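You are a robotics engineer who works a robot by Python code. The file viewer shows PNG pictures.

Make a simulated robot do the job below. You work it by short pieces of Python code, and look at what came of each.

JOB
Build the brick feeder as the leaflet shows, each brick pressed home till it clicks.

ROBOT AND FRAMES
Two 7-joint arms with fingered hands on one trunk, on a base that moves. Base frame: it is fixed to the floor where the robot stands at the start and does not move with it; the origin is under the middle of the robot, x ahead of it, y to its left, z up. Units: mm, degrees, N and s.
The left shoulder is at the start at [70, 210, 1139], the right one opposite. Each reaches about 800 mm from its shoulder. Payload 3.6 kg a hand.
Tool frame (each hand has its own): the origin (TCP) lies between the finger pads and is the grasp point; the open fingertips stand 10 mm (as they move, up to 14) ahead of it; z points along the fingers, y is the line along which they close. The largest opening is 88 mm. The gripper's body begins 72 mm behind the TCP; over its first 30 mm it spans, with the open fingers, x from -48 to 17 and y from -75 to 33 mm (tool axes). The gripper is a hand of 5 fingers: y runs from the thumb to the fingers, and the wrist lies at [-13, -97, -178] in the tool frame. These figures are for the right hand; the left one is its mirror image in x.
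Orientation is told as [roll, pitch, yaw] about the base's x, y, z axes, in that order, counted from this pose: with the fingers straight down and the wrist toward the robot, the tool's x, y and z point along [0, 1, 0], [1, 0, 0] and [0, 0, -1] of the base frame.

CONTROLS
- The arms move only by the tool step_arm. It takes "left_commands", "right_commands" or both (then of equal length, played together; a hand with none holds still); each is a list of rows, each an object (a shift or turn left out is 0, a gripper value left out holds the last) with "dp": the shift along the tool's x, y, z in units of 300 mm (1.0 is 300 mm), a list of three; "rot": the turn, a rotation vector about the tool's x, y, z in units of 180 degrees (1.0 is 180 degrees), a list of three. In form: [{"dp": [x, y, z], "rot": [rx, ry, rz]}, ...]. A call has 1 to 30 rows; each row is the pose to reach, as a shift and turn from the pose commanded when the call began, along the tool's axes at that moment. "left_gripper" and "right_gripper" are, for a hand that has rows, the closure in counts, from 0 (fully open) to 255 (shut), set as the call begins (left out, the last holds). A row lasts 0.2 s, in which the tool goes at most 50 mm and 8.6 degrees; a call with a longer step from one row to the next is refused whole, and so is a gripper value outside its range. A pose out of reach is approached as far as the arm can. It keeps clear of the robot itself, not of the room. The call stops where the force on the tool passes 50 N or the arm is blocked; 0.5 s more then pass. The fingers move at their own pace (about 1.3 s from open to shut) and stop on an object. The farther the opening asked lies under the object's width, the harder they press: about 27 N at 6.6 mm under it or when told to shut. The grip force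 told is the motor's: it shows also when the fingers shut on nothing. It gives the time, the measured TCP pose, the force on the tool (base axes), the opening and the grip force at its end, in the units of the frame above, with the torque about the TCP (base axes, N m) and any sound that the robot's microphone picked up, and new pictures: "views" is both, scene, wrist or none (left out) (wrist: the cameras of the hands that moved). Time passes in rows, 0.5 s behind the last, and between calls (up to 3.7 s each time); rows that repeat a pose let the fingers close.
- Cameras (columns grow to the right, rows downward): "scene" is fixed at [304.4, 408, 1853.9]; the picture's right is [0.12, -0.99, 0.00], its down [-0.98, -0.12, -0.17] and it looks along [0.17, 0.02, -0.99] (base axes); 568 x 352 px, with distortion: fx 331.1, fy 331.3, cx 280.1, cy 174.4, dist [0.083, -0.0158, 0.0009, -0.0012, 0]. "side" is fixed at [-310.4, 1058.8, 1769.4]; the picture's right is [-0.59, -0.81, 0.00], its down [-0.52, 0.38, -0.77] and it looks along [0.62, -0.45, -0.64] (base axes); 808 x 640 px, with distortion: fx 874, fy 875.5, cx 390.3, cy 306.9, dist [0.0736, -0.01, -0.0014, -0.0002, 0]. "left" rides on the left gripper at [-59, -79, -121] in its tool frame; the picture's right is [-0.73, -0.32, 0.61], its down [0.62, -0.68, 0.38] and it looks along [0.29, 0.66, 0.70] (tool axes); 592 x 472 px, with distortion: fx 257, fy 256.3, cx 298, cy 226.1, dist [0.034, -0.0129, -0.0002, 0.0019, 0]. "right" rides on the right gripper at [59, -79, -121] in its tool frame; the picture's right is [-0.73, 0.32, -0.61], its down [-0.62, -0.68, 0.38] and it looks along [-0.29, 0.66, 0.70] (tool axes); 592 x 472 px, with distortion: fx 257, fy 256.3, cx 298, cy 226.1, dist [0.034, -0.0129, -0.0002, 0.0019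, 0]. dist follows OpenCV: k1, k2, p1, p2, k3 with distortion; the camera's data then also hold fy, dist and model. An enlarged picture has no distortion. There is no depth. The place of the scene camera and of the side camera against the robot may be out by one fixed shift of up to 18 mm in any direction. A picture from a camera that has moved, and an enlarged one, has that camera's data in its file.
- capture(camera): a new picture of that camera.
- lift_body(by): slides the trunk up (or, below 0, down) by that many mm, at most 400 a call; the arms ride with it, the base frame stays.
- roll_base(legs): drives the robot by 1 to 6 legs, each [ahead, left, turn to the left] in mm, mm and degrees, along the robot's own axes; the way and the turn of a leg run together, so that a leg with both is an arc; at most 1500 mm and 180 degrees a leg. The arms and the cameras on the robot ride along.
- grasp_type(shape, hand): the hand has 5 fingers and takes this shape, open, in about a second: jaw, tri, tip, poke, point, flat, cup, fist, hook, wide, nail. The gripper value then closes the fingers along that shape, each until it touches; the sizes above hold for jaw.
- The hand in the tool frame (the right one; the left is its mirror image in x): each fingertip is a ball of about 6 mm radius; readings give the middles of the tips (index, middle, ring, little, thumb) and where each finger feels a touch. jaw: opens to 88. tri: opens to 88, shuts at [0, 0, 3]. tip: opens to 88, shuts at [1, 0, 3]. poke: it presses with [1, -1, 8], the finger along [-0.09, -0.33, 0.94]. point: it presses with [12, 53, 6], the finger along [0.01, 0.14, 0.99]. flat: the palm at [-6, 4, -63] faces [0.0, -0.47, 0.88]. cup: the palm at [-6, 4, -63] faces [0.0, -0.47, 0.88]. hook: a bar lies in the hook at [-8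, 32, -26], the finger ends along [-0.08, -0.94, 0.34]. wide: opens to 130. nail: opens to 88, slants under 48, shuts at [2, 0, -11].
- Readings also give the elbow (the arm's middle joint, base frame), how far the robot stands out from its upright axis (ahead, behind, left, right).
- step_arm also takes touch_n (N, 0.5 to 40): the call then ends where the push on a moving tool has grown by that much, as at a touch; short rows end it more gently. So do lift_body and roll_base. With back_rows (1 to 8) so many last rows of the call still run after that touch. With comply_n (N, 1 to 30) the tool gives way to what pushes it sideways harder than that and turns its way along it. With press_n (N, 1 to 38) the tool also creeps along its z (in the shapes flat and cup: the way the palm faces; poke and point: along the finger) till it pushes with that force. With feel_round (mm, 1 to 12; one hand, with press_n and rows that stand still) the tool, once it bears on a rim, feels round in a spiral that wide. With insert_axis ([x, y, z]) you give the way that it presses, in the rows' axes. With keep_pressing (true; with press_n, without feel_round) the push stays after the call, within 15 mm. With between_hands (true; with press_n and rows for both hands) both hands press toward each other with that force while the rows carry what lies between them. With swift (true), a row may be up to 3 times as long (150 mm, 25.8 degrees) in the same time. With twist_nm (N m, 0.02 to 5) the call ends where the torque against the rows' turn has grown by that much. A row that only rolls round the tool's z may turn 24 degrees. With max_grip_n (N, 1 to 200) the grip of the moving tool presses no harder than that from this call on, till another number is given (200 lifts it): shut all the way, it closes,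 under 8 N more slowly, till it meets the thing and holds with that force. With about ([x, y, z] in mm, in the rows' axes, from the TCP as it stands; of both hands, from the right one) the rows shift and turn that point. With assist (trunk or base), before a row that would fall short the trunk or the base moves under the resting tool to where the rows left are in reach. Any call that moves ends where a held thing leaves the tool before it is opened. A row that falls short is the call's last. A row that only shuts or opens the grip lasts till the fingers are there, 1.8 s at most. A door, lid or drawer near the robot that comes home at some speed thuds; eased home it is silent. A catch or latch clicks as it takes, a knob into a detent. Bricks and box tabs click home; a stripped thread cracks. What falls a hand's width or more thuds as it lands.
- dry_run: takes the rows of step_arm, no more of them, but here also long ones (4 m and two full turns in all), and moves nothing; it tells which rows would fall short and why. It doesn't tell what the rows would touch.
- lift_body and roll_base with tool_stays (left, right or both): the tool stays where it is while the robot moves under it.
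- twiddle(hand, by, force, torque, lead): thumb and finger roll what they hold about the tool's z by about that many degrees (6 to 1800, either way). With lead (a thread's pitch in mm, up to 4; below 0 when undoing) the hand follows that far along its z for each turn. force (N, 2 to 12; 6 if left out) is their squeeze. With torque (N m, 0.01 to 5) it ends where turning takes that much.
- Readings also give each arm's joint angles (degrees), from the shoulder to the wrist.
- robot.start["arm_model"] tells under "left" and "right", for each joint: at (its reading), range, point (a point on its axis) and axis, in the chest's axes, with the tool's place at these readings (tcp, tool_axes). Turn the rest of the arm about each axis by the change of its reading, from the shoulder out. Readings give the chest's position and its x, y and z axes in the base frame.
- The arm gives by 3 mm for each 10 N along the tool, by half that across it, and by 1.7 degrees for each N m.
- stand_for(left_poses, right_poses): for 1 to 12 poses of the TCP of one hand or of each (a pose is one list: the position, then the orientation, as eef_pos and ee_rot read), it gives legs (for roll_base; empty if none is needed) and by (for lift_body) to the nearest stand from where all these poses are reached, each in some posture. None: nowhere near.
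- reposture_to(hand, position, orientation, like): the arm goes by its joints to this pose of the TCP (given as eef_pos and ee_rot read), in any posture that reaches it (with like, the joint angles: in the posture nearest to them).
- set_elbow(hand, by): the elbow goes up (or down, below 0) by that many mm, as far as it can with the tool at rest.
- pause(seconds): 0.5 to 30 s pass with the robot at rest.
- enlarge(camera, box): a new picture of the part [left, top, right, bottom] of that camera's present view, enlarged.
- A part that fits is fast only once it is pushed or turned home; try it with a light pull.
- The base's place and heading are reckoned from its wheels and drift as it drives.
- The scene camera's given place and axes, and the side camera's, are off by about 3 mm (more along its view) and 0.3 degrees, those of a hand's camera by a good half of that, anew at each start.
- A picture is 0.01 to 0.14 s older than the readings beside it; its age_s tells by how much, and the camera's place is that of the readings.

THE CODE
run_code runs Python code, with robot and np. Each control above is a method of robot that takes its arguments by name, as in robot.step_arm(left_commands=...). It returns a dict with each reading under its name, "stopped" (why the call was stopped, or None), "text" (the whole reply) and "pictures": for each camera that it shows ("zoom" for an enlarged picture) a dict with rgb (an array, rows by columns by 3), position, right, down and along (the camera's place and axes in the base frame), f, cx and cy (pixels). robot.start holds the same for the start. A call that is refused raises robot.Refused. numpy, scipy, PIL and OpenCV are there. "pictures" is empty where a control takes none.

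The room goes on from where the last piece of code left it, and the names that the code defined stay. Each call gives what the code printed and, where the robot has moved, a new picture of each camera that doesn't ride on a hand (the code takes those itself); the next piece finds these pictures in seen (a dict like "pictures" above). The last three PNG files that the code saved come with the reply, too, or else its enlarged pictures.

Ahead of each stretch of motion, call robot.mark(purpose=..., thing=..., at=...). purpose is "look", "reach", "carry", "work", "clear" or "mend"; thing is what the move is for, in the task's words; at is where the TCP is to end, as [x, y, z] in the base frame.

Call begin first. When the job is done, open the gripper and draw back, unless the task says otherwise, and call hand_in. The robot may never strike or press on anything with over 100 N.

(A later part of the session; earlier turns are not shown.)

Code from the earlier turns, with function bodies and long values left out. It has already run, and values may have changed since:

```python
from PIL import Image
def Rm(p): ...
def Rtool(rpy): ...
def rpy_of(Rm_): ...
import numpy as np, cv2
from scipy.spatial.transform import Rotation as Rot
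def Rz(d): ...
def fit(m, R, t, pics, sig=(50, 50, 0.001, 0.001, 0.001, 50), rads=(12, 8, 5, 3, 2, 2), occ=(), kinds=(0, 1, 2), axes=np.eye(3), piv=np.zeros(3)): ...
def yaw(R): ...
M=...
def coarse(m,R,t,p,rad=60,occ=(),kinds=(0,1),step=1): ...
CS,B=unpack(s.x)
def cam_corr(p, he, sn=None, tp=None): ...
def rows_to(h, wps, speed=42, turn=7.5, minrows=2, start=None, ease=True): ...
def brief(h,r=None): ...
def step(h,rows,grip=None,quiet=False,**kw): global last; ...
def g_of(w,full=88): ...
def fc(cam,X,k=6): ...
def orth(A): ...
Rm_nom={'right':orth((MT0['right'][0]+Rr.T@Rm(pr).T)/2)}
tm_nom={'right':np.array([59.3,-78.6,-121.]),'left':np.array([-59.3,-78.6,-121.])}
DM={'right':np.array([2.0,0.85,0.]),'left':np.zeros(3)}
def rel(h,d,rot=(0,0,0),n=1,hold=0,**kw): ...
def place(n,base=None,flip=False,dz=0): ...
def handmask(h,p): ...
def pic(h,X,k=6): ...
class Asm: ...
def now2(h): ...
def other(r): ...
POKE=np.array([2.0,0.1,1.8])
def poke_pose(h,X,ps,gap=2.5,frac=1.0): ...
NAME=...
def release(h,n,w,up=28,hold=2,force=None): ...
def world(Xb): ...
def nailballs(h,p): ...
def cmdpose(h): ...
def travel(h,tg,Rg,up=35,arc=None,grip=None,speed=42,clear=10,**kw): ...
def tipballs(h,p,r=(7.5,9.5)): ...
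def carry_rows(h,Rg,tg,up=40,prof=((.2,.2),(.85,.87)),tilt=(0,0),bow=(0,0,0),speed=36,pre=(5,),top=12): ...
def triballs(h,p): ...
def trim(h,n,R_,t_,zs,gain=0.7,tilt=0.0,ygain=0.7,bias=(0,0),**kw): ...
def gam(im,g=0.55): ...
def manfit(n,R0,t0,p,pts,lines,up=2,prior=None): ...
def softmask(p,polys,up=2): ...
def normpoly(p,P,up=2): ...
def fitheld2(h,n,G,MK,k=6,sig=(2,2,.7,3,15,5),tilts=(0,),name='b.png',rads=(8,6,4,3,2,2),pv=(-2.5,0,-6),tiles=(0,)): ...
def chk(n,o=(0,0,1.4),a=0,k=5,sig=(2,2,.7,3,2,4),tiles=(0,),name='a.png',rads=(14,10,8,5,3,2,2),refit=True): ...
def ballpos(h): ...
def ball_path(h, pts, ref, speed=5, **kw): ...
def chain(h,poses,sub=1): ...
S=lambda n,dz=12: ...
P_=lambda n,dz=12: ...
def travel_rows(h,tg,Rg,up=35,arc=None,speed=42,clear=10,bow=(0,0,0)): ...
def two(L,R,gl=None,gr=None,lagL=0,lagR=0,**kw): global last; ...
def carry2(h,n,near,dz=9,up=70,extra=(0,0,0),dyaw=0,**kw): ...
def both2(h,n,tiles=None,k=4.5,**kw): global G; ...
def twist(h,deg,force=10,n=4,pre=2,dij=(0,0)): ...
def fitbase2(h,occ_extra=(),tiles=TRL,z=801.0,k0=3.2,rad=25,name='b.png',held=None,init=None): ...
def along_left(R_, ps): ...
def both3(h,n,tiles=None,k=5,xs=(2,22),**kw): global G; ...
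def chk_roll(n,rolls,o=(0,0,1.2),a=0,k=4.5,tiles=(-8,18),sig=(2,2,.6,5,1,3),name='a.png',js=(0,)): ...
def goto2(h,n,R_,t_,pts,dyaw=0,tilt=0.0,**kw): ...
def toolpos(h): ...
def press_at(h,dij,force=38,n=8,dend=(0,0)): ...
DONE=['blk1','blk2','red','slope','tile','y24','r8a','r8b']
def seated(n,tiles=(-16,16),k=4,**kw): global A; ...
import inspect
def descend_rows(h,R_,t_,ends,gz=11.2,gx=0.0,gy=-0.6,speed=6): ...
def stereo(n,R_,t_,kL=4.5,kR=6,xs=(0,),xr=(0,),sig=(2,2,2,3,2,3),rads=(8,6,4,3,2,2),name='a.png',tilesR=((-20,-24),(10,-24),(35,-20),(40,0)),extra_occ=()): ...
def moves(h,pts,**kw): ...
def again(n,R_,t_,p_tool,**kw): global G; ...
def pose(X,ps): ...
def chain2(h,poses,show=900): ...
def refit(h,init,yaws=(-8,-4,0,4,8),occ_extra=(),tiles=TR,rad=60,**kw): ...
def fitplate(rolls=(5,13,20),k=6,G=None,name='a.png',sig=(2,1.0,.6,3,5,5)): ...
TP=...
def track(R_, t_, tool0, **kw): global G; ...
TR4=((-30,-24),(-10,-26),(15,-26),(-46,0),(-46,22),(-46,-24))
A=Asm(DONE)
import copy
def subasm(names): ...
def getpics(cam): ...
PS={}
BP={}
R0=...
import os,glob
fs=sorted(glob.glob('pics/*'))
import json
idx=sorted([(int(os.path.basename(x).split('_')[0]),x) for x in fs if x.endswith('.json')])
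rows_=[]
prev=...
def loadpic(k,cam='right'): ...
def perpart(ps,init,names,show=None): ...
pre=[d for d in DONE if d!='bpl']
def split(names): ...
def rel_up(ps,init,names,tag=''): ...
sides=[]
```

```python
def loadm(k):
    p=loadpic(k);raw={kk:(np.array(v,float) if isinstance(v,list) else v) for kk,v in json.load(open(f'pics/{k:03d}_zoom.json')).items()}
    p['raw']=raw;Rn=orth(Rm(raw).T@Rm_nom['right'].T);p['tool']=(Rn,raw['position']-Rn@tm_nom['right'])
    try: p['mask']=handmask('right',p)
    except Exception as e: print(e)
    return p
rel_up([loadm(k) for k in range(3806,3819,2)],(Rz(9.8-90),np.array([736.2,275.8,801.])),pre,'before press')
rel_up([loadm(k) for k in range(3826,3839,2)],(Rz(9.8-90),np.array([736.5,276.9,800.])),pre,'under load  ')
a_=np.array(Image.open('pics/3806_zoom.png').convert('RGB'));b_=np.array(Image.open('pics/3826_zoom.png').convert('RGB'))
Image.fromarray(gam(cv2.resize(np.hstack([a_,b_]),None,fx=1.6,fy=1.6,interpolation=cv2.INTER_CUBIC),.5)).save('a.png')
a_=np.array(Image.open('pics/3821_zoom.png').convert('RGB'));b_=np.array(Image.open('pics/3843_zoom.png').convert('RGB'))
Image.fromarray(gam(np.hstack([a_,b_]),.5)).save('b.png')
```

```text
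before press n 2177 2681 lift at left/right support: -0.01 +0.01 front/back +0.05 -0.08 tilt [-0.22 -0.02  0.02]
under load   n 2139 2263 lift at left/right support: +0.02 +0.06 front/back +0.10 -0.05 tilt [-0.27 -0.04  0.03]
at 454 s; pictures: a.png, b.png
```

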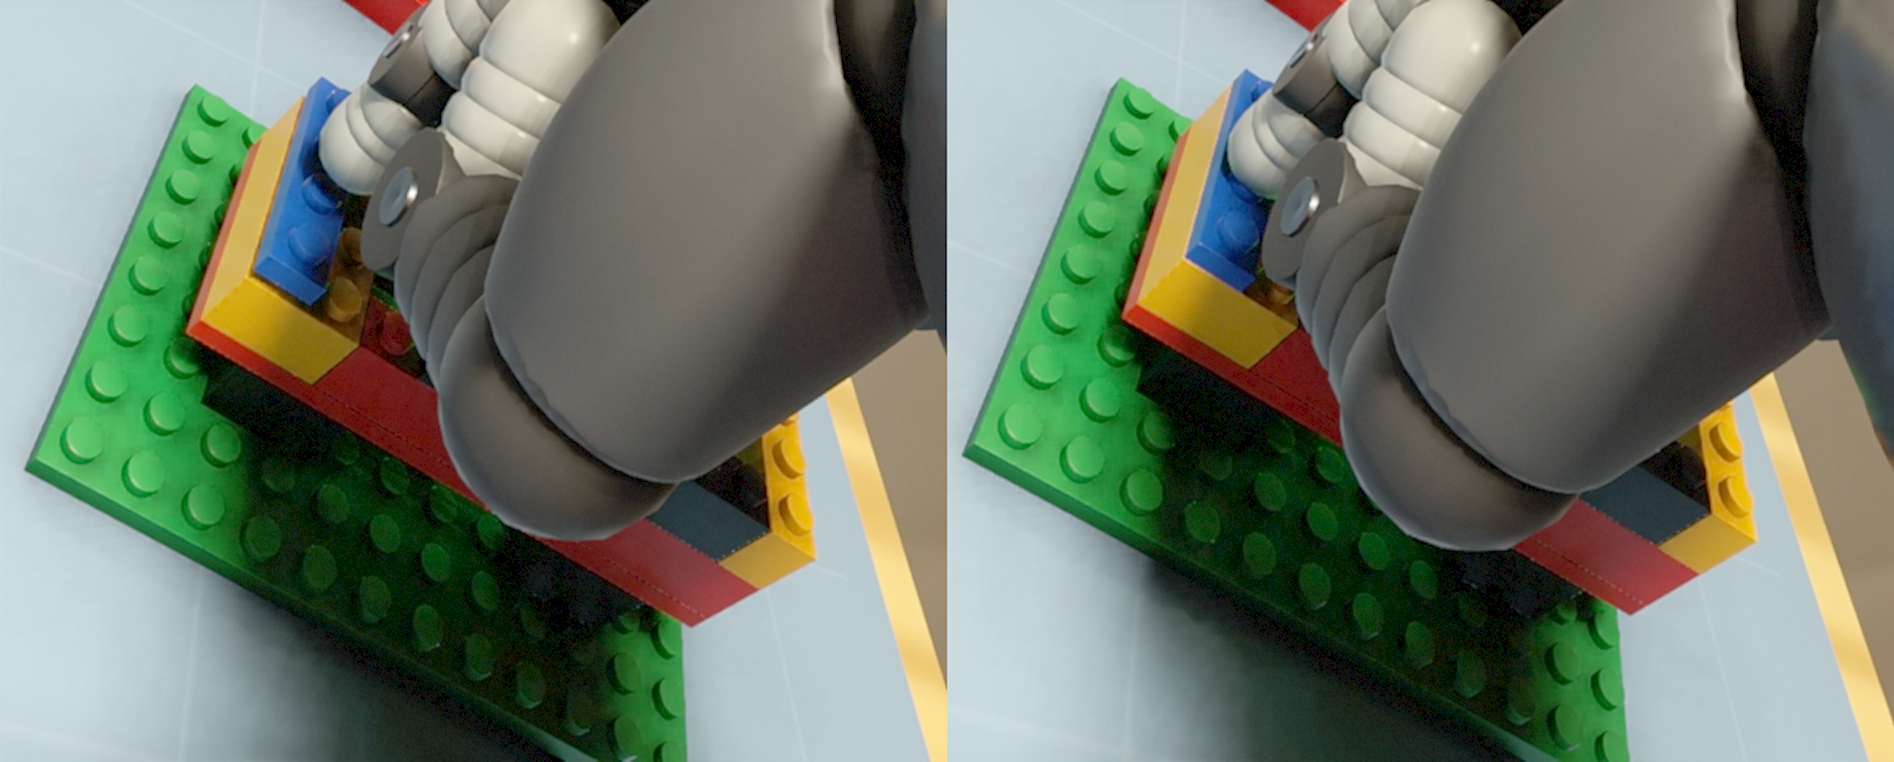

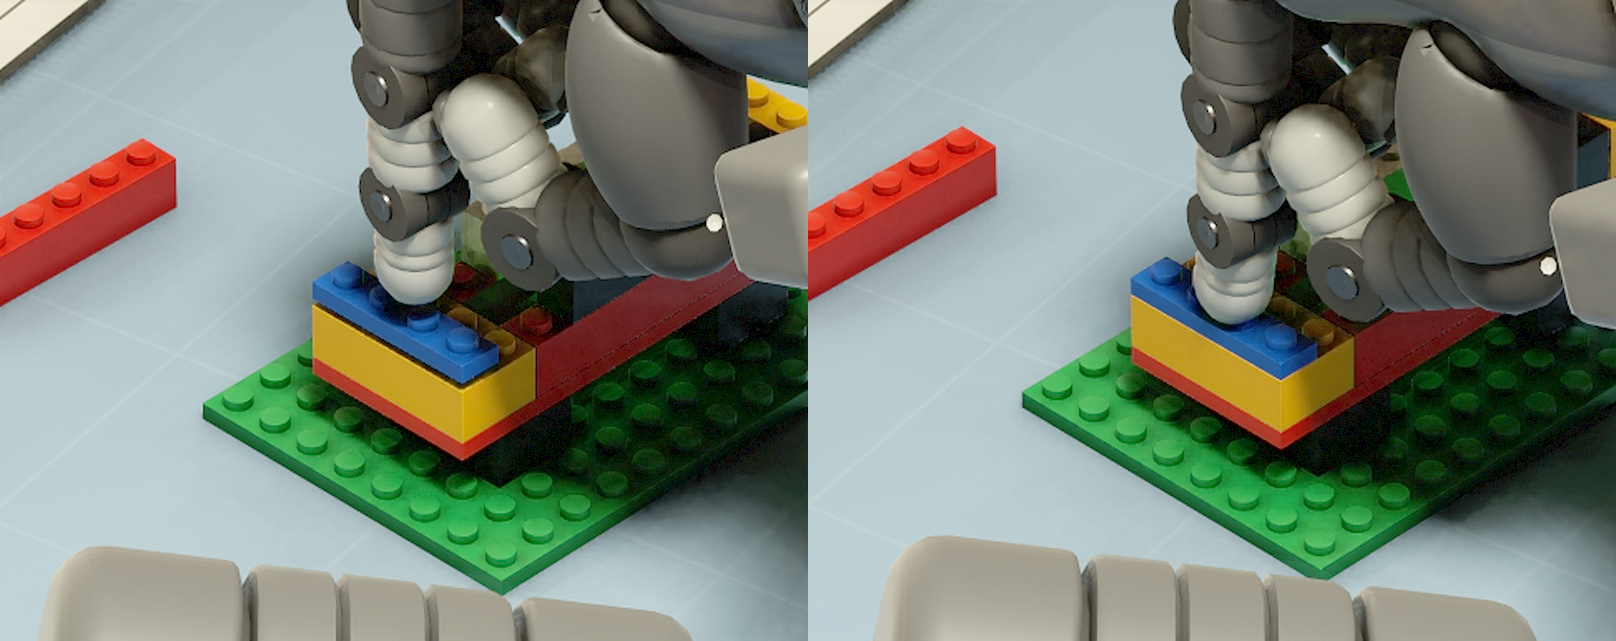

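```python
out=[]
for cam in ('side','left'):
    ims=[robot.capture(camera=cam)['pictures'][cam]['rgb'].astype(np.float32) for _ in range(6)]
    ims=[cv2.GaussianBlur(i/i.mean()*90,(0,0),1.2) for i in ims];sd=np.std(ims,0).mean(2);print(cam,sd.mean(),sd.max(),np.unravel_index(sd.argmax(),sd.shape))
    out.append(cv2.resize(np.clip(.35*np.mean(ims,0)+(sd*40)[...,None]*[1,0,0],0,255).astype(np.uint8),(808,640)))
Image.fromarray(np.hstack(out)).save('a.png')
# the start against now, whole table
s0=np.array(Image.open(sorted(glob.glob('pics/00*_side.png'))[0]).convert('RGB'));s1=robot.capture(camera='side')['pictures']['side']['rgb']
Image.fromarray(np.hstack([s0,s1])).save('b.png')
```

```text
side 0.2351235 3.977928 (np.int64(416), np.int64(425))
left 0.24251921 3.6070843 (np.int64(219), np.int64(245))
at 458 s; pictures: a.png, b.png
```

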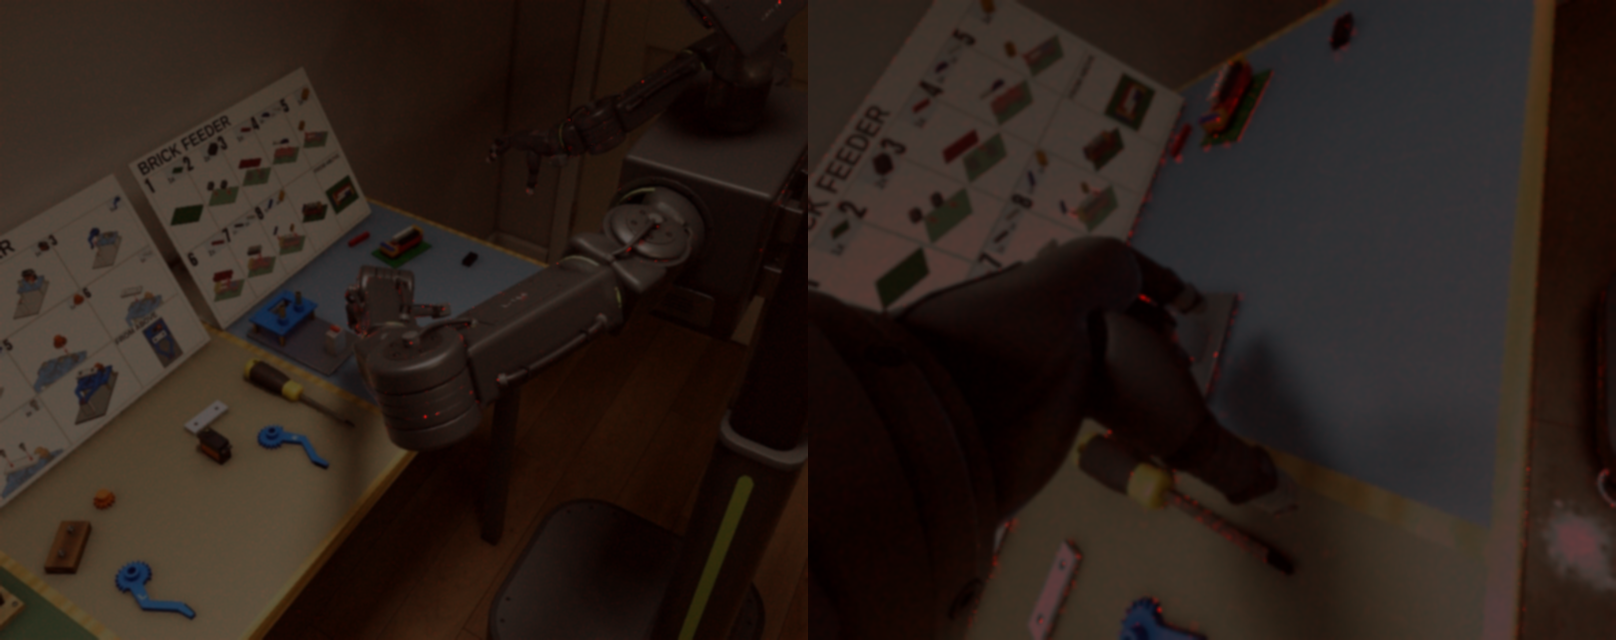

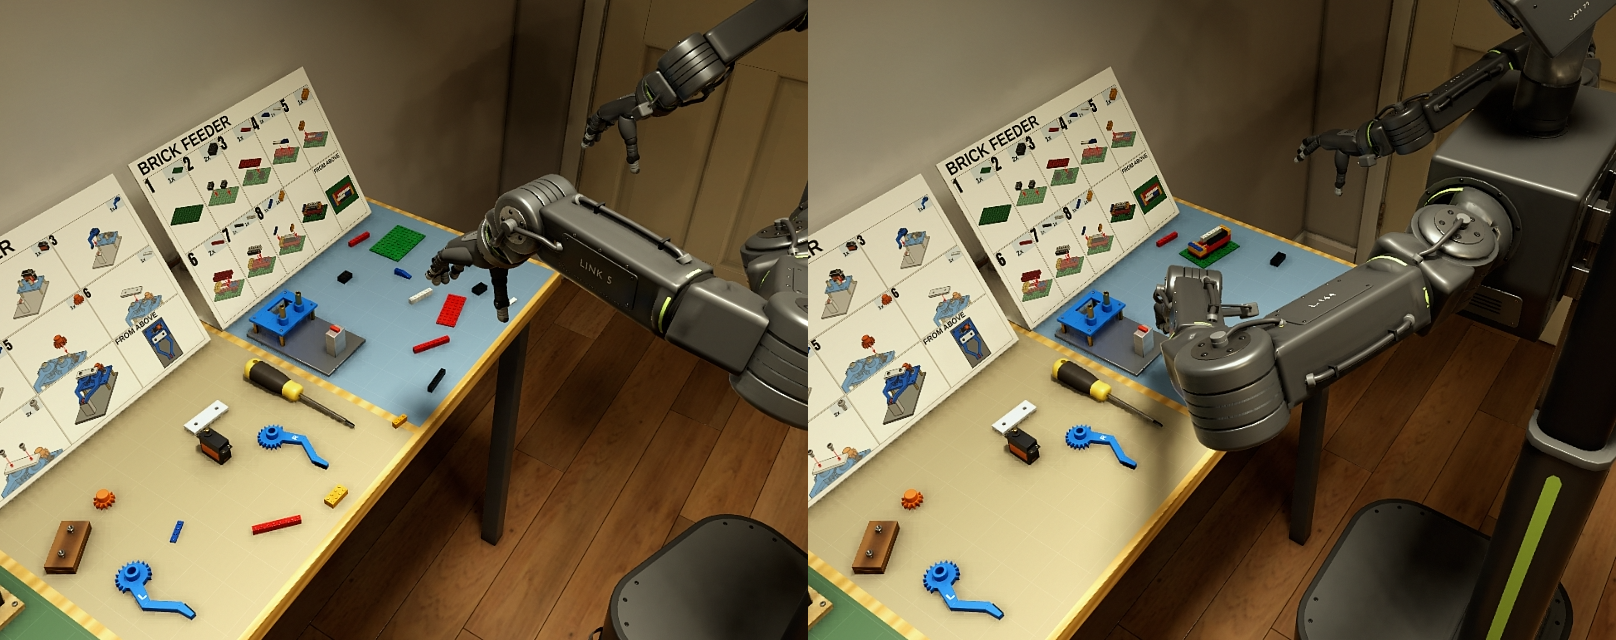

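```python
h='right';n='bpl';B['base']=BP['right'];Rb,tb=B['base']
ref=place(n,(np.eye(3),np.zeros(3)))[1]
Rg=Rtool([0,0,yaw(Rb)+90]);tg=world(ref+[0,0,3.2+1.3+3.0])
print(tg)
Rn,tn=now2(h)
rows=rows_to(h,[(tg+[-8,-50,60],Rot.from_matrix([Rn,Rg,Rg]).mean().as_matrix()),(tg+[0,0,20],Rg)],start=(Rn,tn),speed=36)
d_=robot.dry_run(right_commands=rows)['text'];print(len(rows),d_[:400])
chain2('right',[(tg+[0,0,20],Rg,4),(tg,Rg,2)])
if d_.startswith('every row'):
    robot.mark(purpose='mend',thing=NAME[n],at=tg.tolist())
    last=robot.grasp_type(shape='tip',hand='right');other(last)
    step(h,rows,grip=g_of(44));other(last)
    fitbase2(h,tiles=TR4,name='a.png')
    Rn,tn=now2(h);Rb,tb=B['base'];tp=np.array(last['right_fingertips'])
    print('index',Rb.T@(tn+Rn@tp[0]-tb)-ref,'thumb',Rb.T@(tn+Rn@tp[4]-tb)-ref)
    p=fc('side',world(ref+[5,0,10]),11);Image.fromarray(gam(p['rgb'],.6)).save('b.png')
```

```text
[732.05 313.16 833.29]
26 right hand would fall short: row 23, 24, 25, 26 (row 23: joint 6 at its end (1 is at the shoulder); short by 11.0 mm and 8.0 degrees; the last pose is in reach with the trunk moved by -200.0 mm; with assist the robot looks for a place from which the rows are in reach)
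right fingertips at the last pose, as now bent (base frame): [[778.0, 325.0, 855.0], [775.0, 338.0, 856.0], [770.0, 352.0, 853.0], 
6 right hand would fall short: row 4, 5, 6 (row 4: joint 6 at its end (1 is at the shoulder); short by 49.0 mm and 33.0 degrees; the last pose is in reach with the trunk moved by -200.0 mm; with assist the robot looks for a place from which the rows are in reach)
right fingertips at the last pose, as now bent (base frame): [[778.0, 325.0, 835.0], [775.0, 338.0, 836.0], [770.0, 352.0, 833.0], [764.0, 363.0, 817.0], [683.0, 298.0, 835.0]]
at 461 s; pictures: scene, side
```

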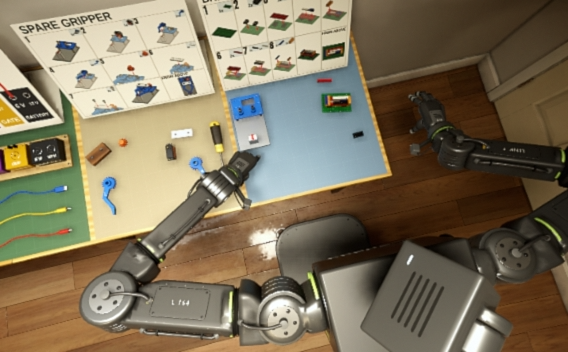

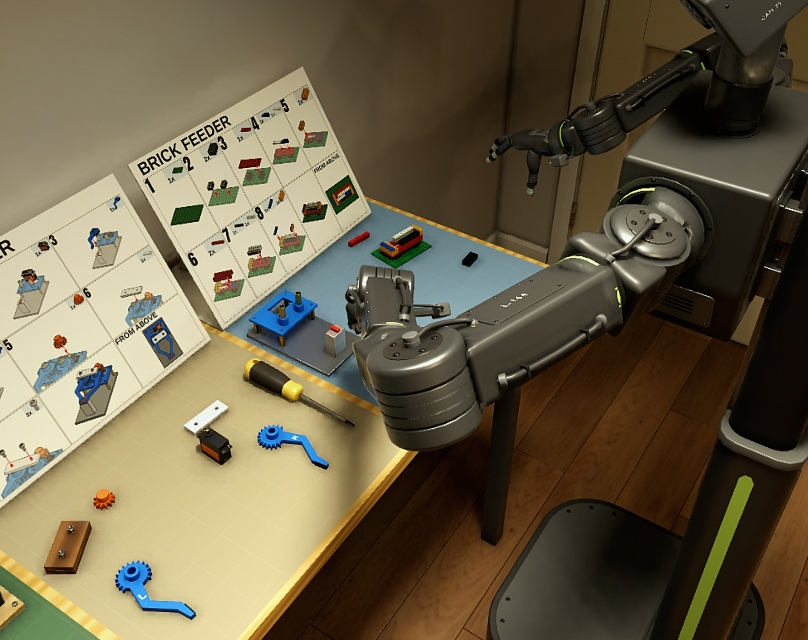

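```python
h='left';B['base']=BP['left'];Rb,tb=B['base'];B['base']=(Rz(yaw(Rb)),np.r_[tb[:2],801.])
Rg=Rtool([0,0,yaw(Rb)+90]);tg=world(ref+[0,0,3.2+1.3+3.0])
Rn,tn=now2(h)
rows=rows_to(h,[(tg+[-25,20,55],Rot.from_matrix([Rn,Rg,Rg,Rg,Rg,Rg]).mean().as_matrix()),(tg+[0,0,20],Rg)],start=(Rn,tn),speed=40)
d_=robot.dry_run(left_commands=rows)['text'];print(len(rows),d_[:200])
if d_.startswith('every row'):
    robot.mark(purpose='mend',thing=NAME[n],at=tg.tolist())
    last=robot.grasp_type(shape='tip',hand='left');other(last)
    step(h,rows,grip=g_of(44));other(last)
    fitbase2(h,tiles=TP,name='a.png')
    Rn,tn=now2(h);Rb,tb=B['base'];tp=np.array(last['left_fingertips'])
    print('index',Rb.T@(tn+Rn@tp[0]-tb)-ref,'thumb',Rb.T@(tn+Rn@tp[4]-tb)-ref)
```

```text
27 left hand would fall short: row 10, 11, 12, 13, 14, 15, 16, 17, 18, 19, 20, 21, 22, 23, 24, 25, 26, 27 (row 10: joint 3, 6 at its end (1 is at the shoulder); short by 9.0 mm and 6.0 degrees; the last
at 463 s; pictures: scene, side
```

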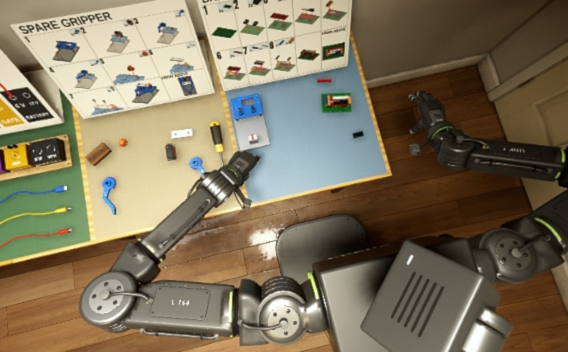

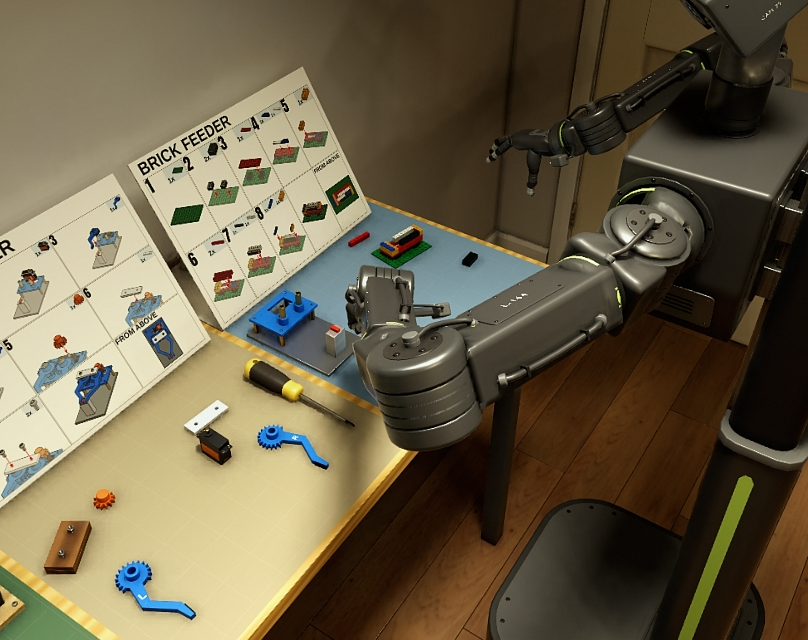

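```python
print(R0)
import dis
def used(f,seen):
    if f in seen or not hasattr(f,'__code__'): return
    seen.add(f)
    def names(c):
        s={i.argval for i in dis.get_instructions(c) if i.opname=='LOAD_GLOBAL'}
        for k_ in c.co_consts:
            if hasattr(k_,'co_code'): s|=names(k_)
        return s
    for nm in names(f.__code__):
        v=f.__globals__.get(nm)
        if v is None or f.__globals__ is not globals(): continue
        if callable(v) or inspect.ismodule(v): used(v,seen)
        else: GL.add(nm)
GL=set();seen_=set()
for f_ in (Rtool,rpy_of,rows_to,travel_rows,step,rel,now2,pic,fc,fitbase2,stereo,release,two,poke_pose,ballpos,ball_path,press_at,chain2,moves,cmdpose,handmask,tipballs,brief): used(f_,seen_)
print(sorted(GL))
```

```text
[[ 0.16  0.99  0.  ]
 [-0.99  0.16  0.  ]
 [ 0.   -0.    1.  ]]
['A', 'B', 'CSn', 'DM', 'HE', 'M', 'NAME', 'ODO', 'PL', 'POKE', 'POLY', 'R0', 'Rm_nom', 'last', 'robot', 'tm_nom']
at 463 s; pictures: none, as the robot has not moved
```

```python
R0=np.array([[0,1,0],[1,0,0],[0,0,-1.]]).T
print(rpy_of(now2('left')[0]),last['left_ee_rot'],rpy_of(now2('right')[0]),last['right_ee_rot'],POKE,len(A.parts))
Rg=Rtool([0,0,yaw(B['base'][0])+90]);tg=world(ref+[0,0,3.2+1.3+3.0]);print(tg,rpy_of(Rg))
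RW={}
for hh,via in (('right',[-8,-50,60]),('left',[-25,20,55])):
    Rn,tn=now2(hh)
    RW[hh]=rows_to(hh,[(tg+via,Rot.from_matrix([Rn]+[Rg]*5).mean().as_matrix()),(tg+[0,0,20],Rg)],start=(Rn,tn),speed=40)
    print(hh,len(RW[hh]),robot.dry_run(**{hh+'_commands':RW[hh]})['text'][:420])
```

```text
[ -0.05  -0.05 -24.77] [-0.2, -0.1, -24.7] [  5.51 -18.37  10.99] [5.5, -18.3, 11.0] [2.  0.1 1.8] 13
[733.15 312.31 834.1 ] [0.   0.   9.05]
right 9 every row is in reach
right fingertips at the last pose, as now bent (base frame): [[779.0, 326.0, 852.0], [782.0, 312.0, 851.0], [784.0, 299.0, 854.0], [785.0, 285.0, 870.0], [682.0, 305.0, 853.0]]
left 11 every row is in reach
left fingertips at the last pose, as now bent (base frame): [[781.0, 318.0, 852.0], [729.0, 317.0, 894.0], [724.0, 330.0, 901.0], [722.0, 339.0, 906.0], [683.0, 303.0, 853.0]]
at 466 s; pictures: scene, side
```

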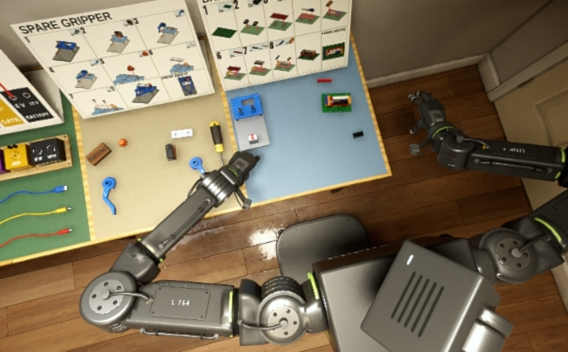

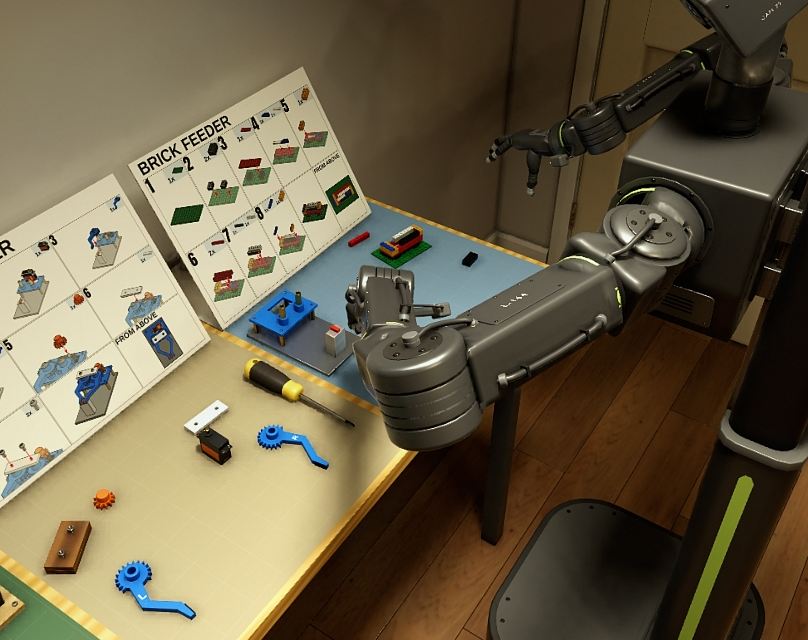

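```python
h='right';B['base']=BP['right']
r_=chain2('right',[(tg+[0,0,20],Rg,4),(tg,Rg,2)],show=60)
if r_['text'].startswith('every row'):
    robot.mark(purpose='mend',thing=NAME[n],at=tg.tolist())
    last=robot.grasp_type(shape='tip',hand='right');other(last)
    step(h,RW['right'],grip=g_of(44));other(last)
    fitbase2(h,tiles=TR4,name='a.png')
    Rn,tn=now2(h);Rb,tb=B['base'];tp=np.array(last['right_fingertips'])
    print('index',Rb.T@(tn+Rn@tp[0]-tb)-ref,'thumb',Rb.T@(tn+Rn@tp[4]-tb)-ref)
    p=fc('side',world(ref+[5,0,10]),11);Image.fromarray(gam(p['rgb'],.6)).save('b.png')
```

```text
6 every row is in reach
right fingertips at the last pose, as 
[]
t 471.0 stop None pos [731.5, 311.8, 853.1] rot [0.0, 0.4, 9.2] F [0.1, -0.2, -0.1] M [0.04, 0.0, -0.03] gap 43.5 grip 0.0
  tips [[-0.5, 28.4, 1.9], [-7.0, -3.4, -38.7], [-21.3, -6.6, -45.6], [-29.5, -5.9, -52.6], [0.1, -29.5, 2.2]] q [82.1, 23.1, -105.3, 90.7, 43.2, -70.3, 94.4]
   right joints allow a turn about the tool's z of [70.0, -50.0]
[]
base [738.28 276.   801.56] 9.39 tilt [0.25 0.27] {'n': 4642, 'inl': 0.78, 'sd': array([0.03, 0.03, 0.06, 0.04, 0.05, 0.03])}
index [ 0.83 27.91 24.69] thumb [  0.22 -29.99  24.55]
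at 475 s; pictures: scene, side, a.png, b.png
```

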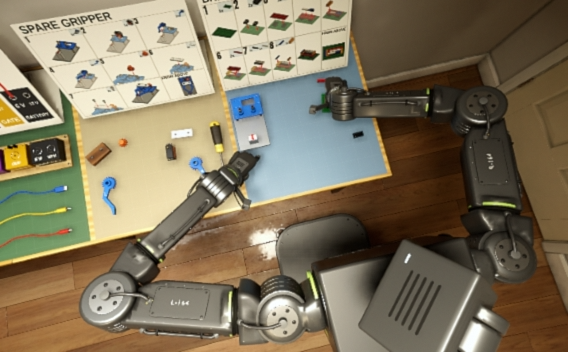

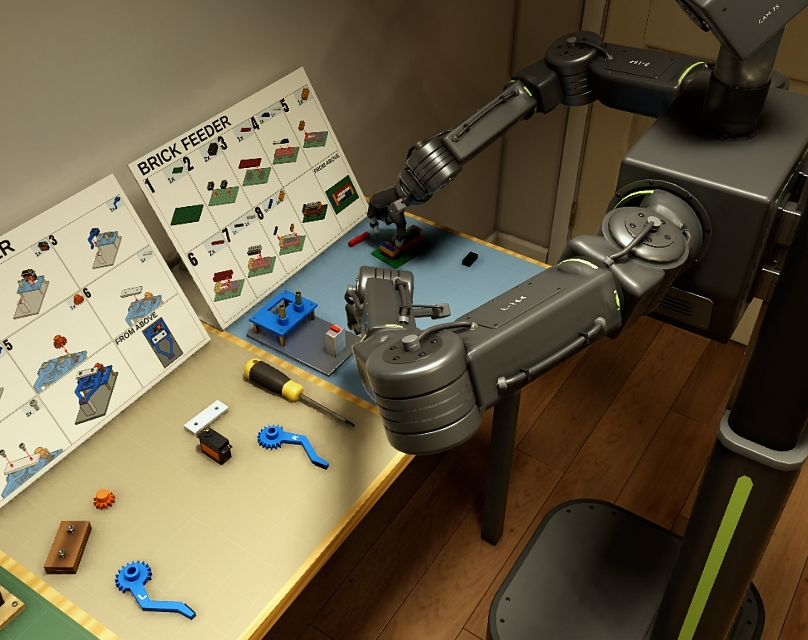

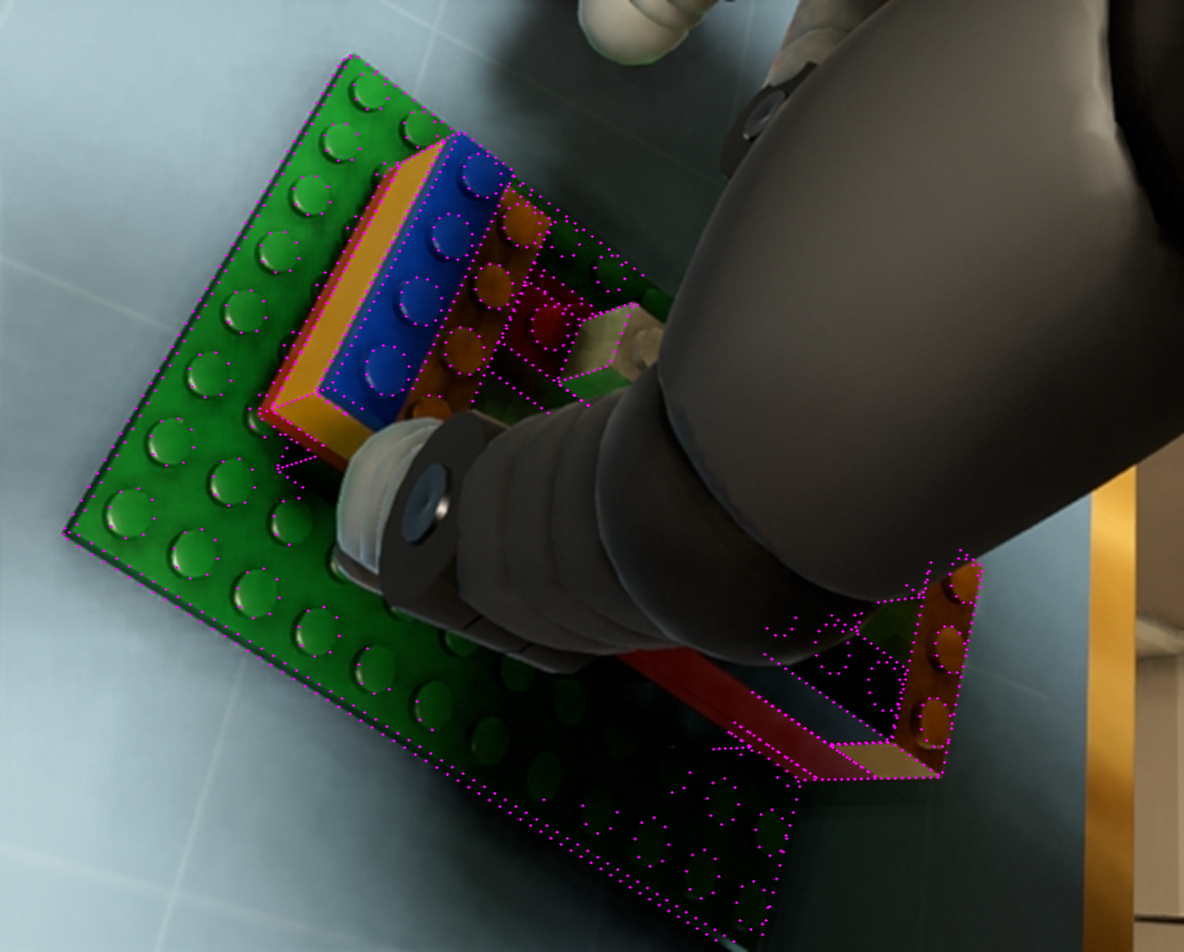

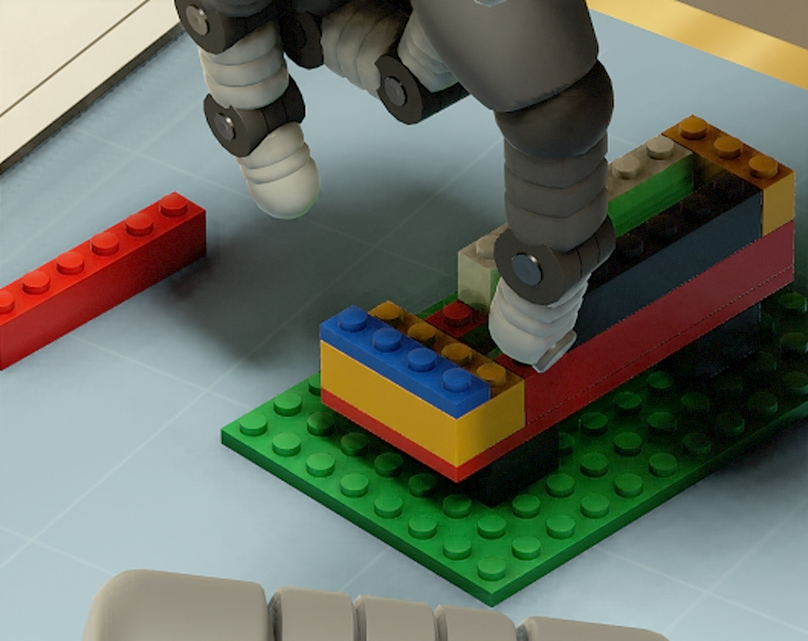

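```python
moves(h,[(-.4,.5,-6),(-.5,.6,-13),(-.5,.6,-17.5),(-.5,.6,-19.4)],quiet=True)
def tipsrel():
    Rn,tn=now2(h);Rb,tb=B['base'];tp=np.array(last[h+'_fingertips']);f=lambda v:Rb.T@(tn+Rn@np.array(v,float)-tb)-ref
    print('index',f(tp[0]),'thumb',f(tp[4]),'touch',[f(v) for v in (last.get(h+'_touch') or []) if v is not None]);return (f(tp[0])+f(tp[4]))/2
fitbase2(h,tiles=TR4,name=None);m_=tipsrel()
if abs(m_[2]-5.2)<1.3 and abs(m_[0])<1.6:
    rel(h,[0,0,0],n=1,grip=255,max_grip_n=4);other(last)
    fitbase2(h,tiles=TR4,name=None);tipsrel()
p=fc('side',world(ref+[5,0,0]),12);Image.fromarray(gam(p['rgb'],.6)).save('b.png')
p=pic('left',world(ref+[0,0,-5]),9);Image.fromarray(gam(cv2.resize(p['rgb'],None,fx=1.6,fy=1.6),.6)).save('a.png')
```

```text
base [737.13 275.96 800.65] 9.4 tilt [0.33 0.29] {'n': 4076, 'inl': 0.76, 'sd': array([0.04, 0.03, 0.06, 0.04, 0.05, 0.03])}
index [-0.82 26.28  6.8 ] thumb [ -1.44 -31.62   6.53] touch []
at 483 s; pictures: scene, side, b.png, a.png
```

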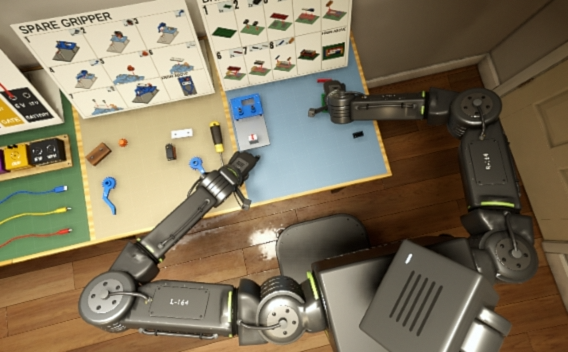

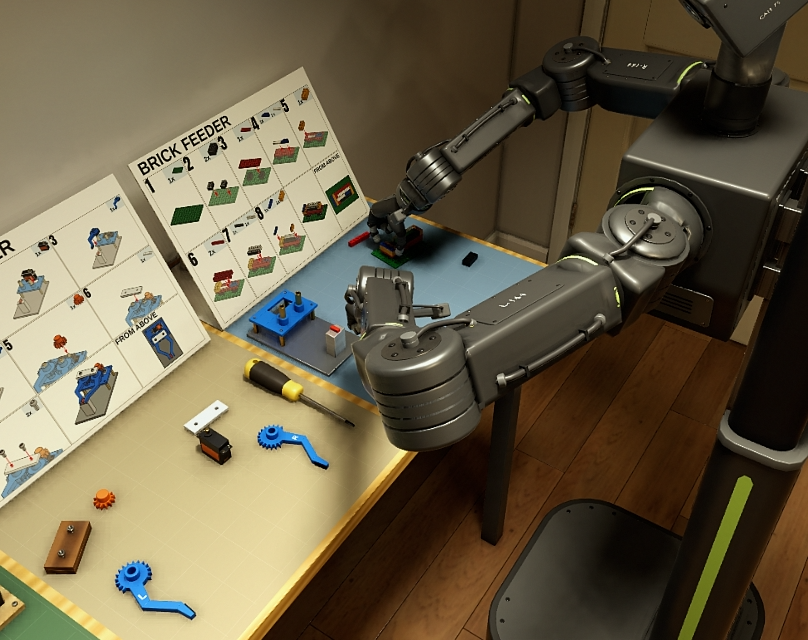

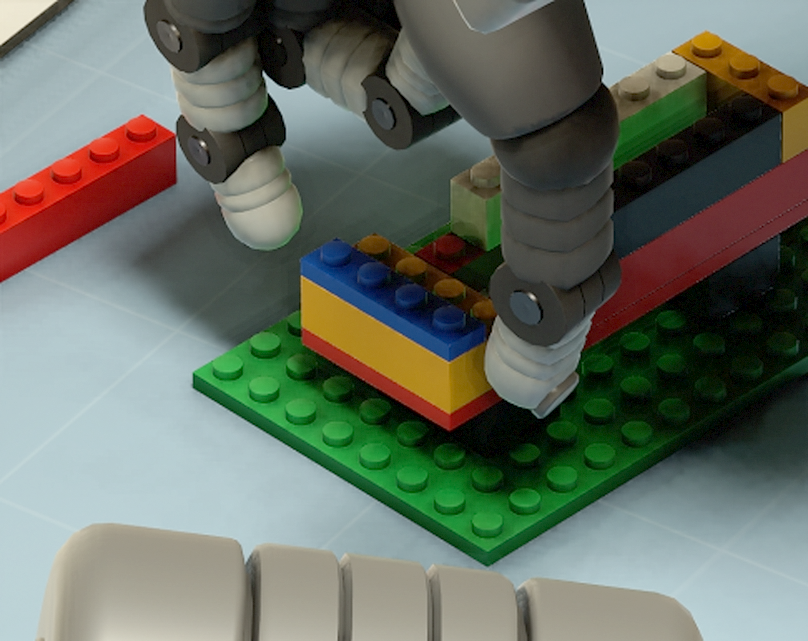

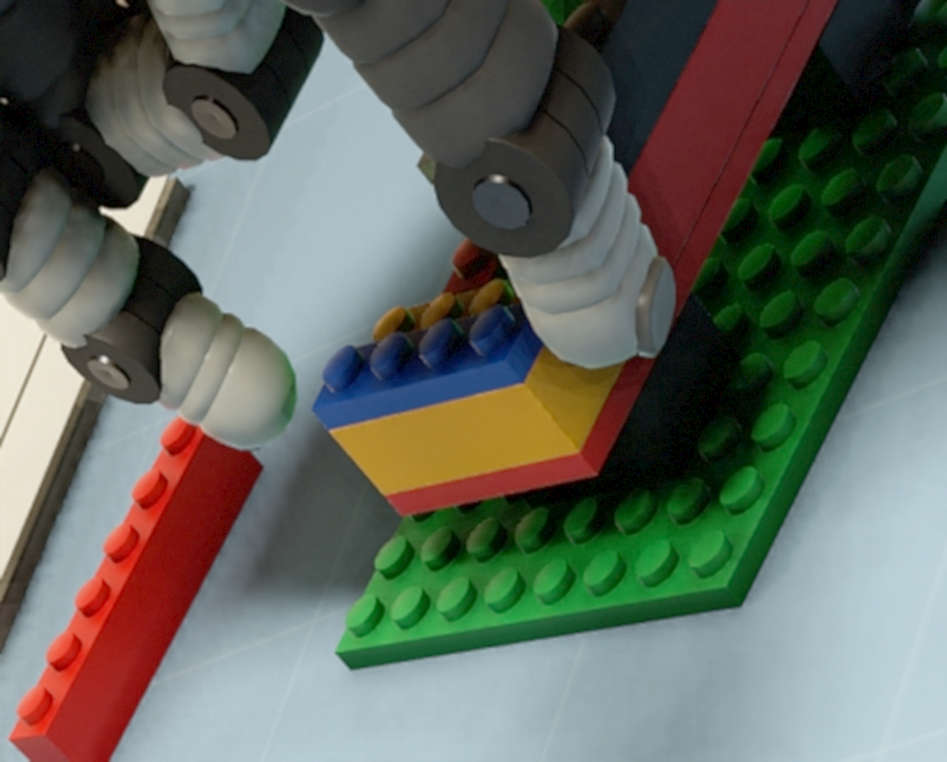

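```python
moves(h,[(1.1,2.0,-1.5)],quiet=True)
rel(h,[0,0,0],n=1,grip=255,max_grip_n=4);other(last)
fitbase2(h,tiles=TR4,name=None);tipsrel()
p=fc('side',world(ref+[5,0,0]),12);Image.fromarray(gam(p['rgb'],.6)).save('b.png')
p=pic('left',world(ref+[0,0,-5]),9);Image.fromarray(gam(cv2.resize(p['rgb'],None,fx=1.6,fy=1.6),.6)).save('a.png')
```

```text
t 487.8 stop None pos [731.4, 313.5, 834.7] rot [0.0, 0.4, 9.3] F [0.1, 0.2, 3.1] M [-0.04, 0.03, 0.07] gap 26.6 grip 4.4
  tips [[0.4, 19.3, 2.7], [-7.4, -3.6, -45.0], [-21.1, -6.7, -50.1], [-30.7, -6.5, -56.0], [0.2, -18.1, 2.0]] q [80.0, 21.8, -106.6, 88.1, 41.3, -68.2, 95.5]
   left_mean force [0.05, -0.04, 0.11]
   right_mean force [-0.04, -0.03, 1.08]
   right_touch [[0.1, 15.9, 5.6], None, None, None, [0.6, -14.9, 5.3]]
   right joints allow a turn about the tool's z of [70.0, -50.0]
   heard click
['heard: click']
base [738.85 276.75 801.54] 8.83 tilt [0.38 0.08] {'n': 3997, 'inl': 0.78, 'sd': array([0.03, 0.04, 0.06, 0.05, 0.06, 0.03])}
index [-1.91 18.79  5.73] thumb [ -1.45 -18.61   6.38] touch [array([-1.59, 15.39,  2.82]), array([ -1.87, -15.41,   3.09])]
at 493 s; pictures: scene, side, b.png, a.png
```

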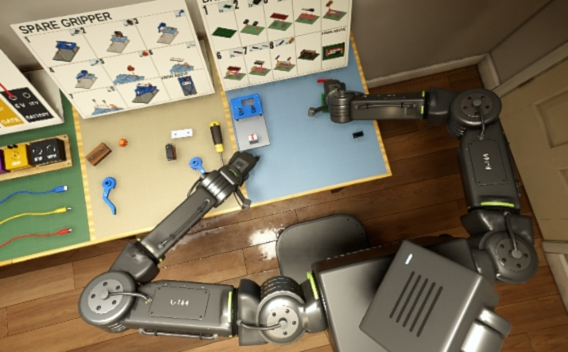

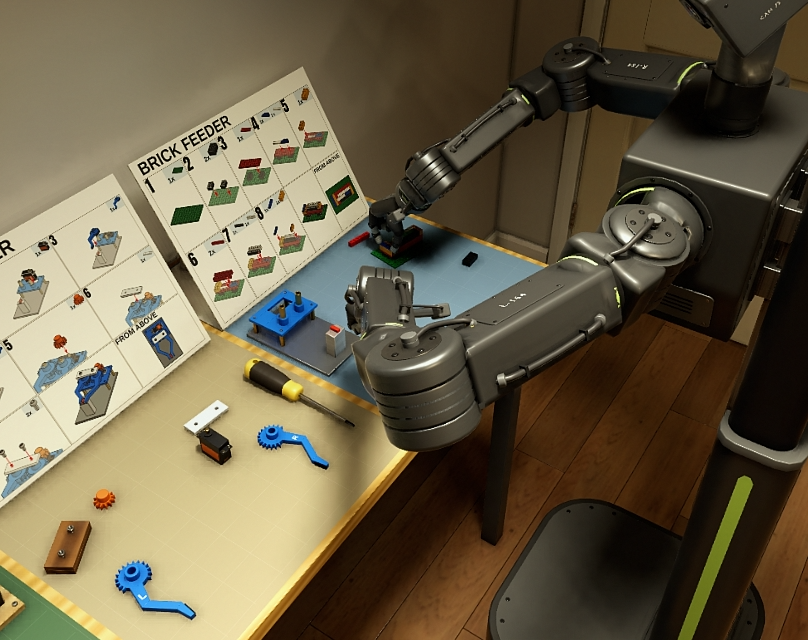

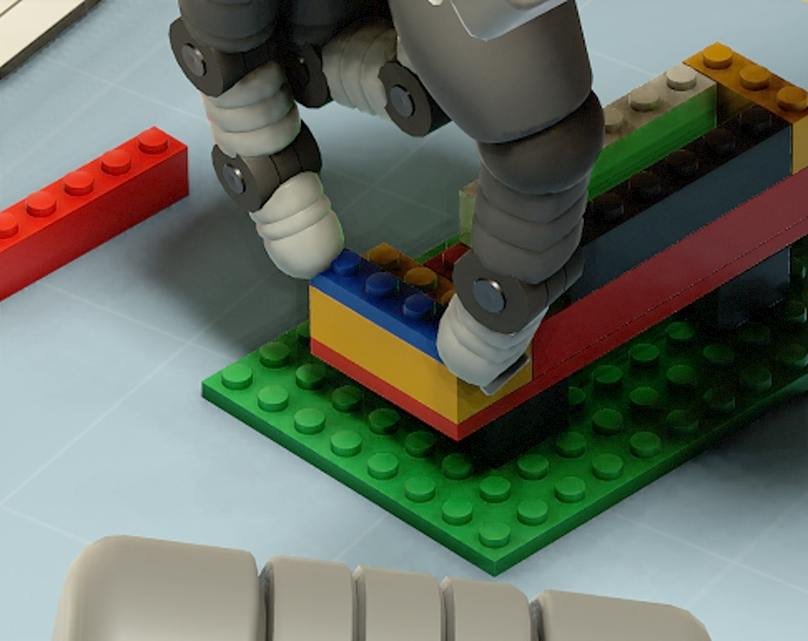

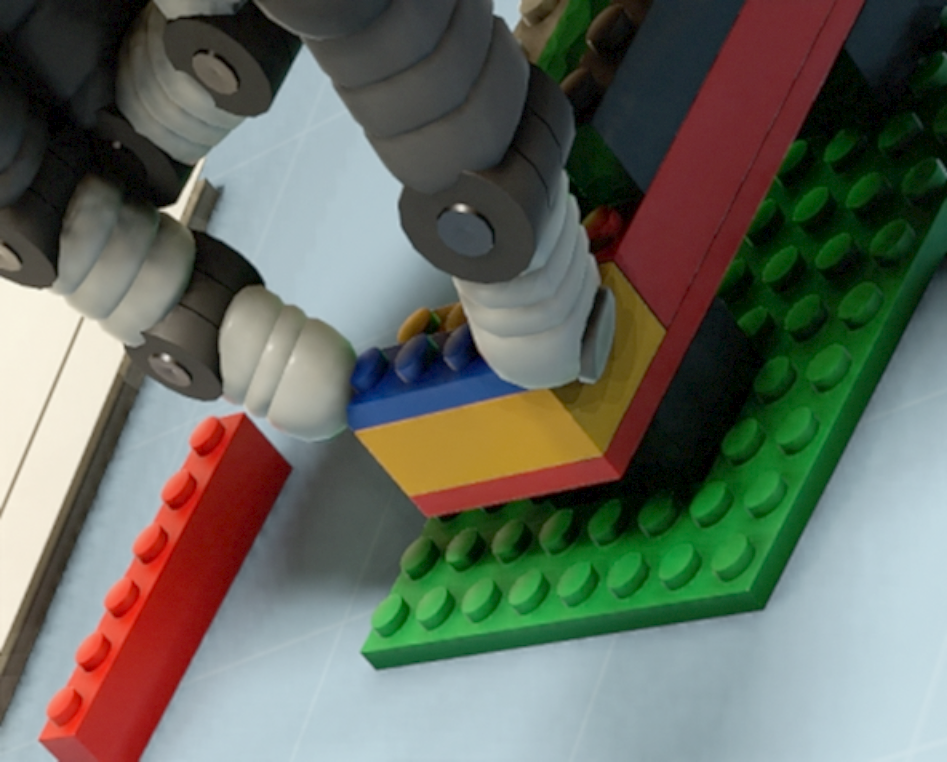

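```python
Bq=(B['base'][0].copy(),B['base'][1].copy())
q0=fc('side',world([-30,-10,12]),12)
r=moves(h,[(0,0,1.5),(0,0,3.2),(0,0,5.2),(0,0,5.2)]);other(r)
q1=fc('side',Bq[1]+Bq[0]@np.array([-30,-10,12.]),12)
Image.fromarray(gam(np.hstack([q0['rgb'],q1['rgb']]),.6)).save('b.png')
p=pic('left',world(ref+[0,0,-5]),9);Image.fromarray(gam(cv2.resize(p['rgb'],None,fx=1.6,fy=1.6),.6)).save('a.png')
```

```text
t 496.1 stop None pos [734.6, 312.7, 838.6] rot [0.0, 0.5, 9.3] F [-0.3, -0.4, 1.7] M [0.0, 0.0, 0.0] gap 21.4 grip 3.3
  tips [[-1.0, 14.8, 1.9], [-6.7, -3.3, -45.8], [-20.7, -5.4, -50.9], [-31.6, -5.8, -56.2], [0.5, -14.3, 2.2]] q [80.3, 22.1, -106.3, 88.3, 41.7, -68.4, 95.1]
   right_touch [[-0.4, 14.5, 7.8], None, None, None, [-1.1, -12.8, 8.1]]
   right joints allow a turn about the tool's z of [70.0, -50.0]
[]
at 497 s; pictures: scene, side, b.png, a.png
```

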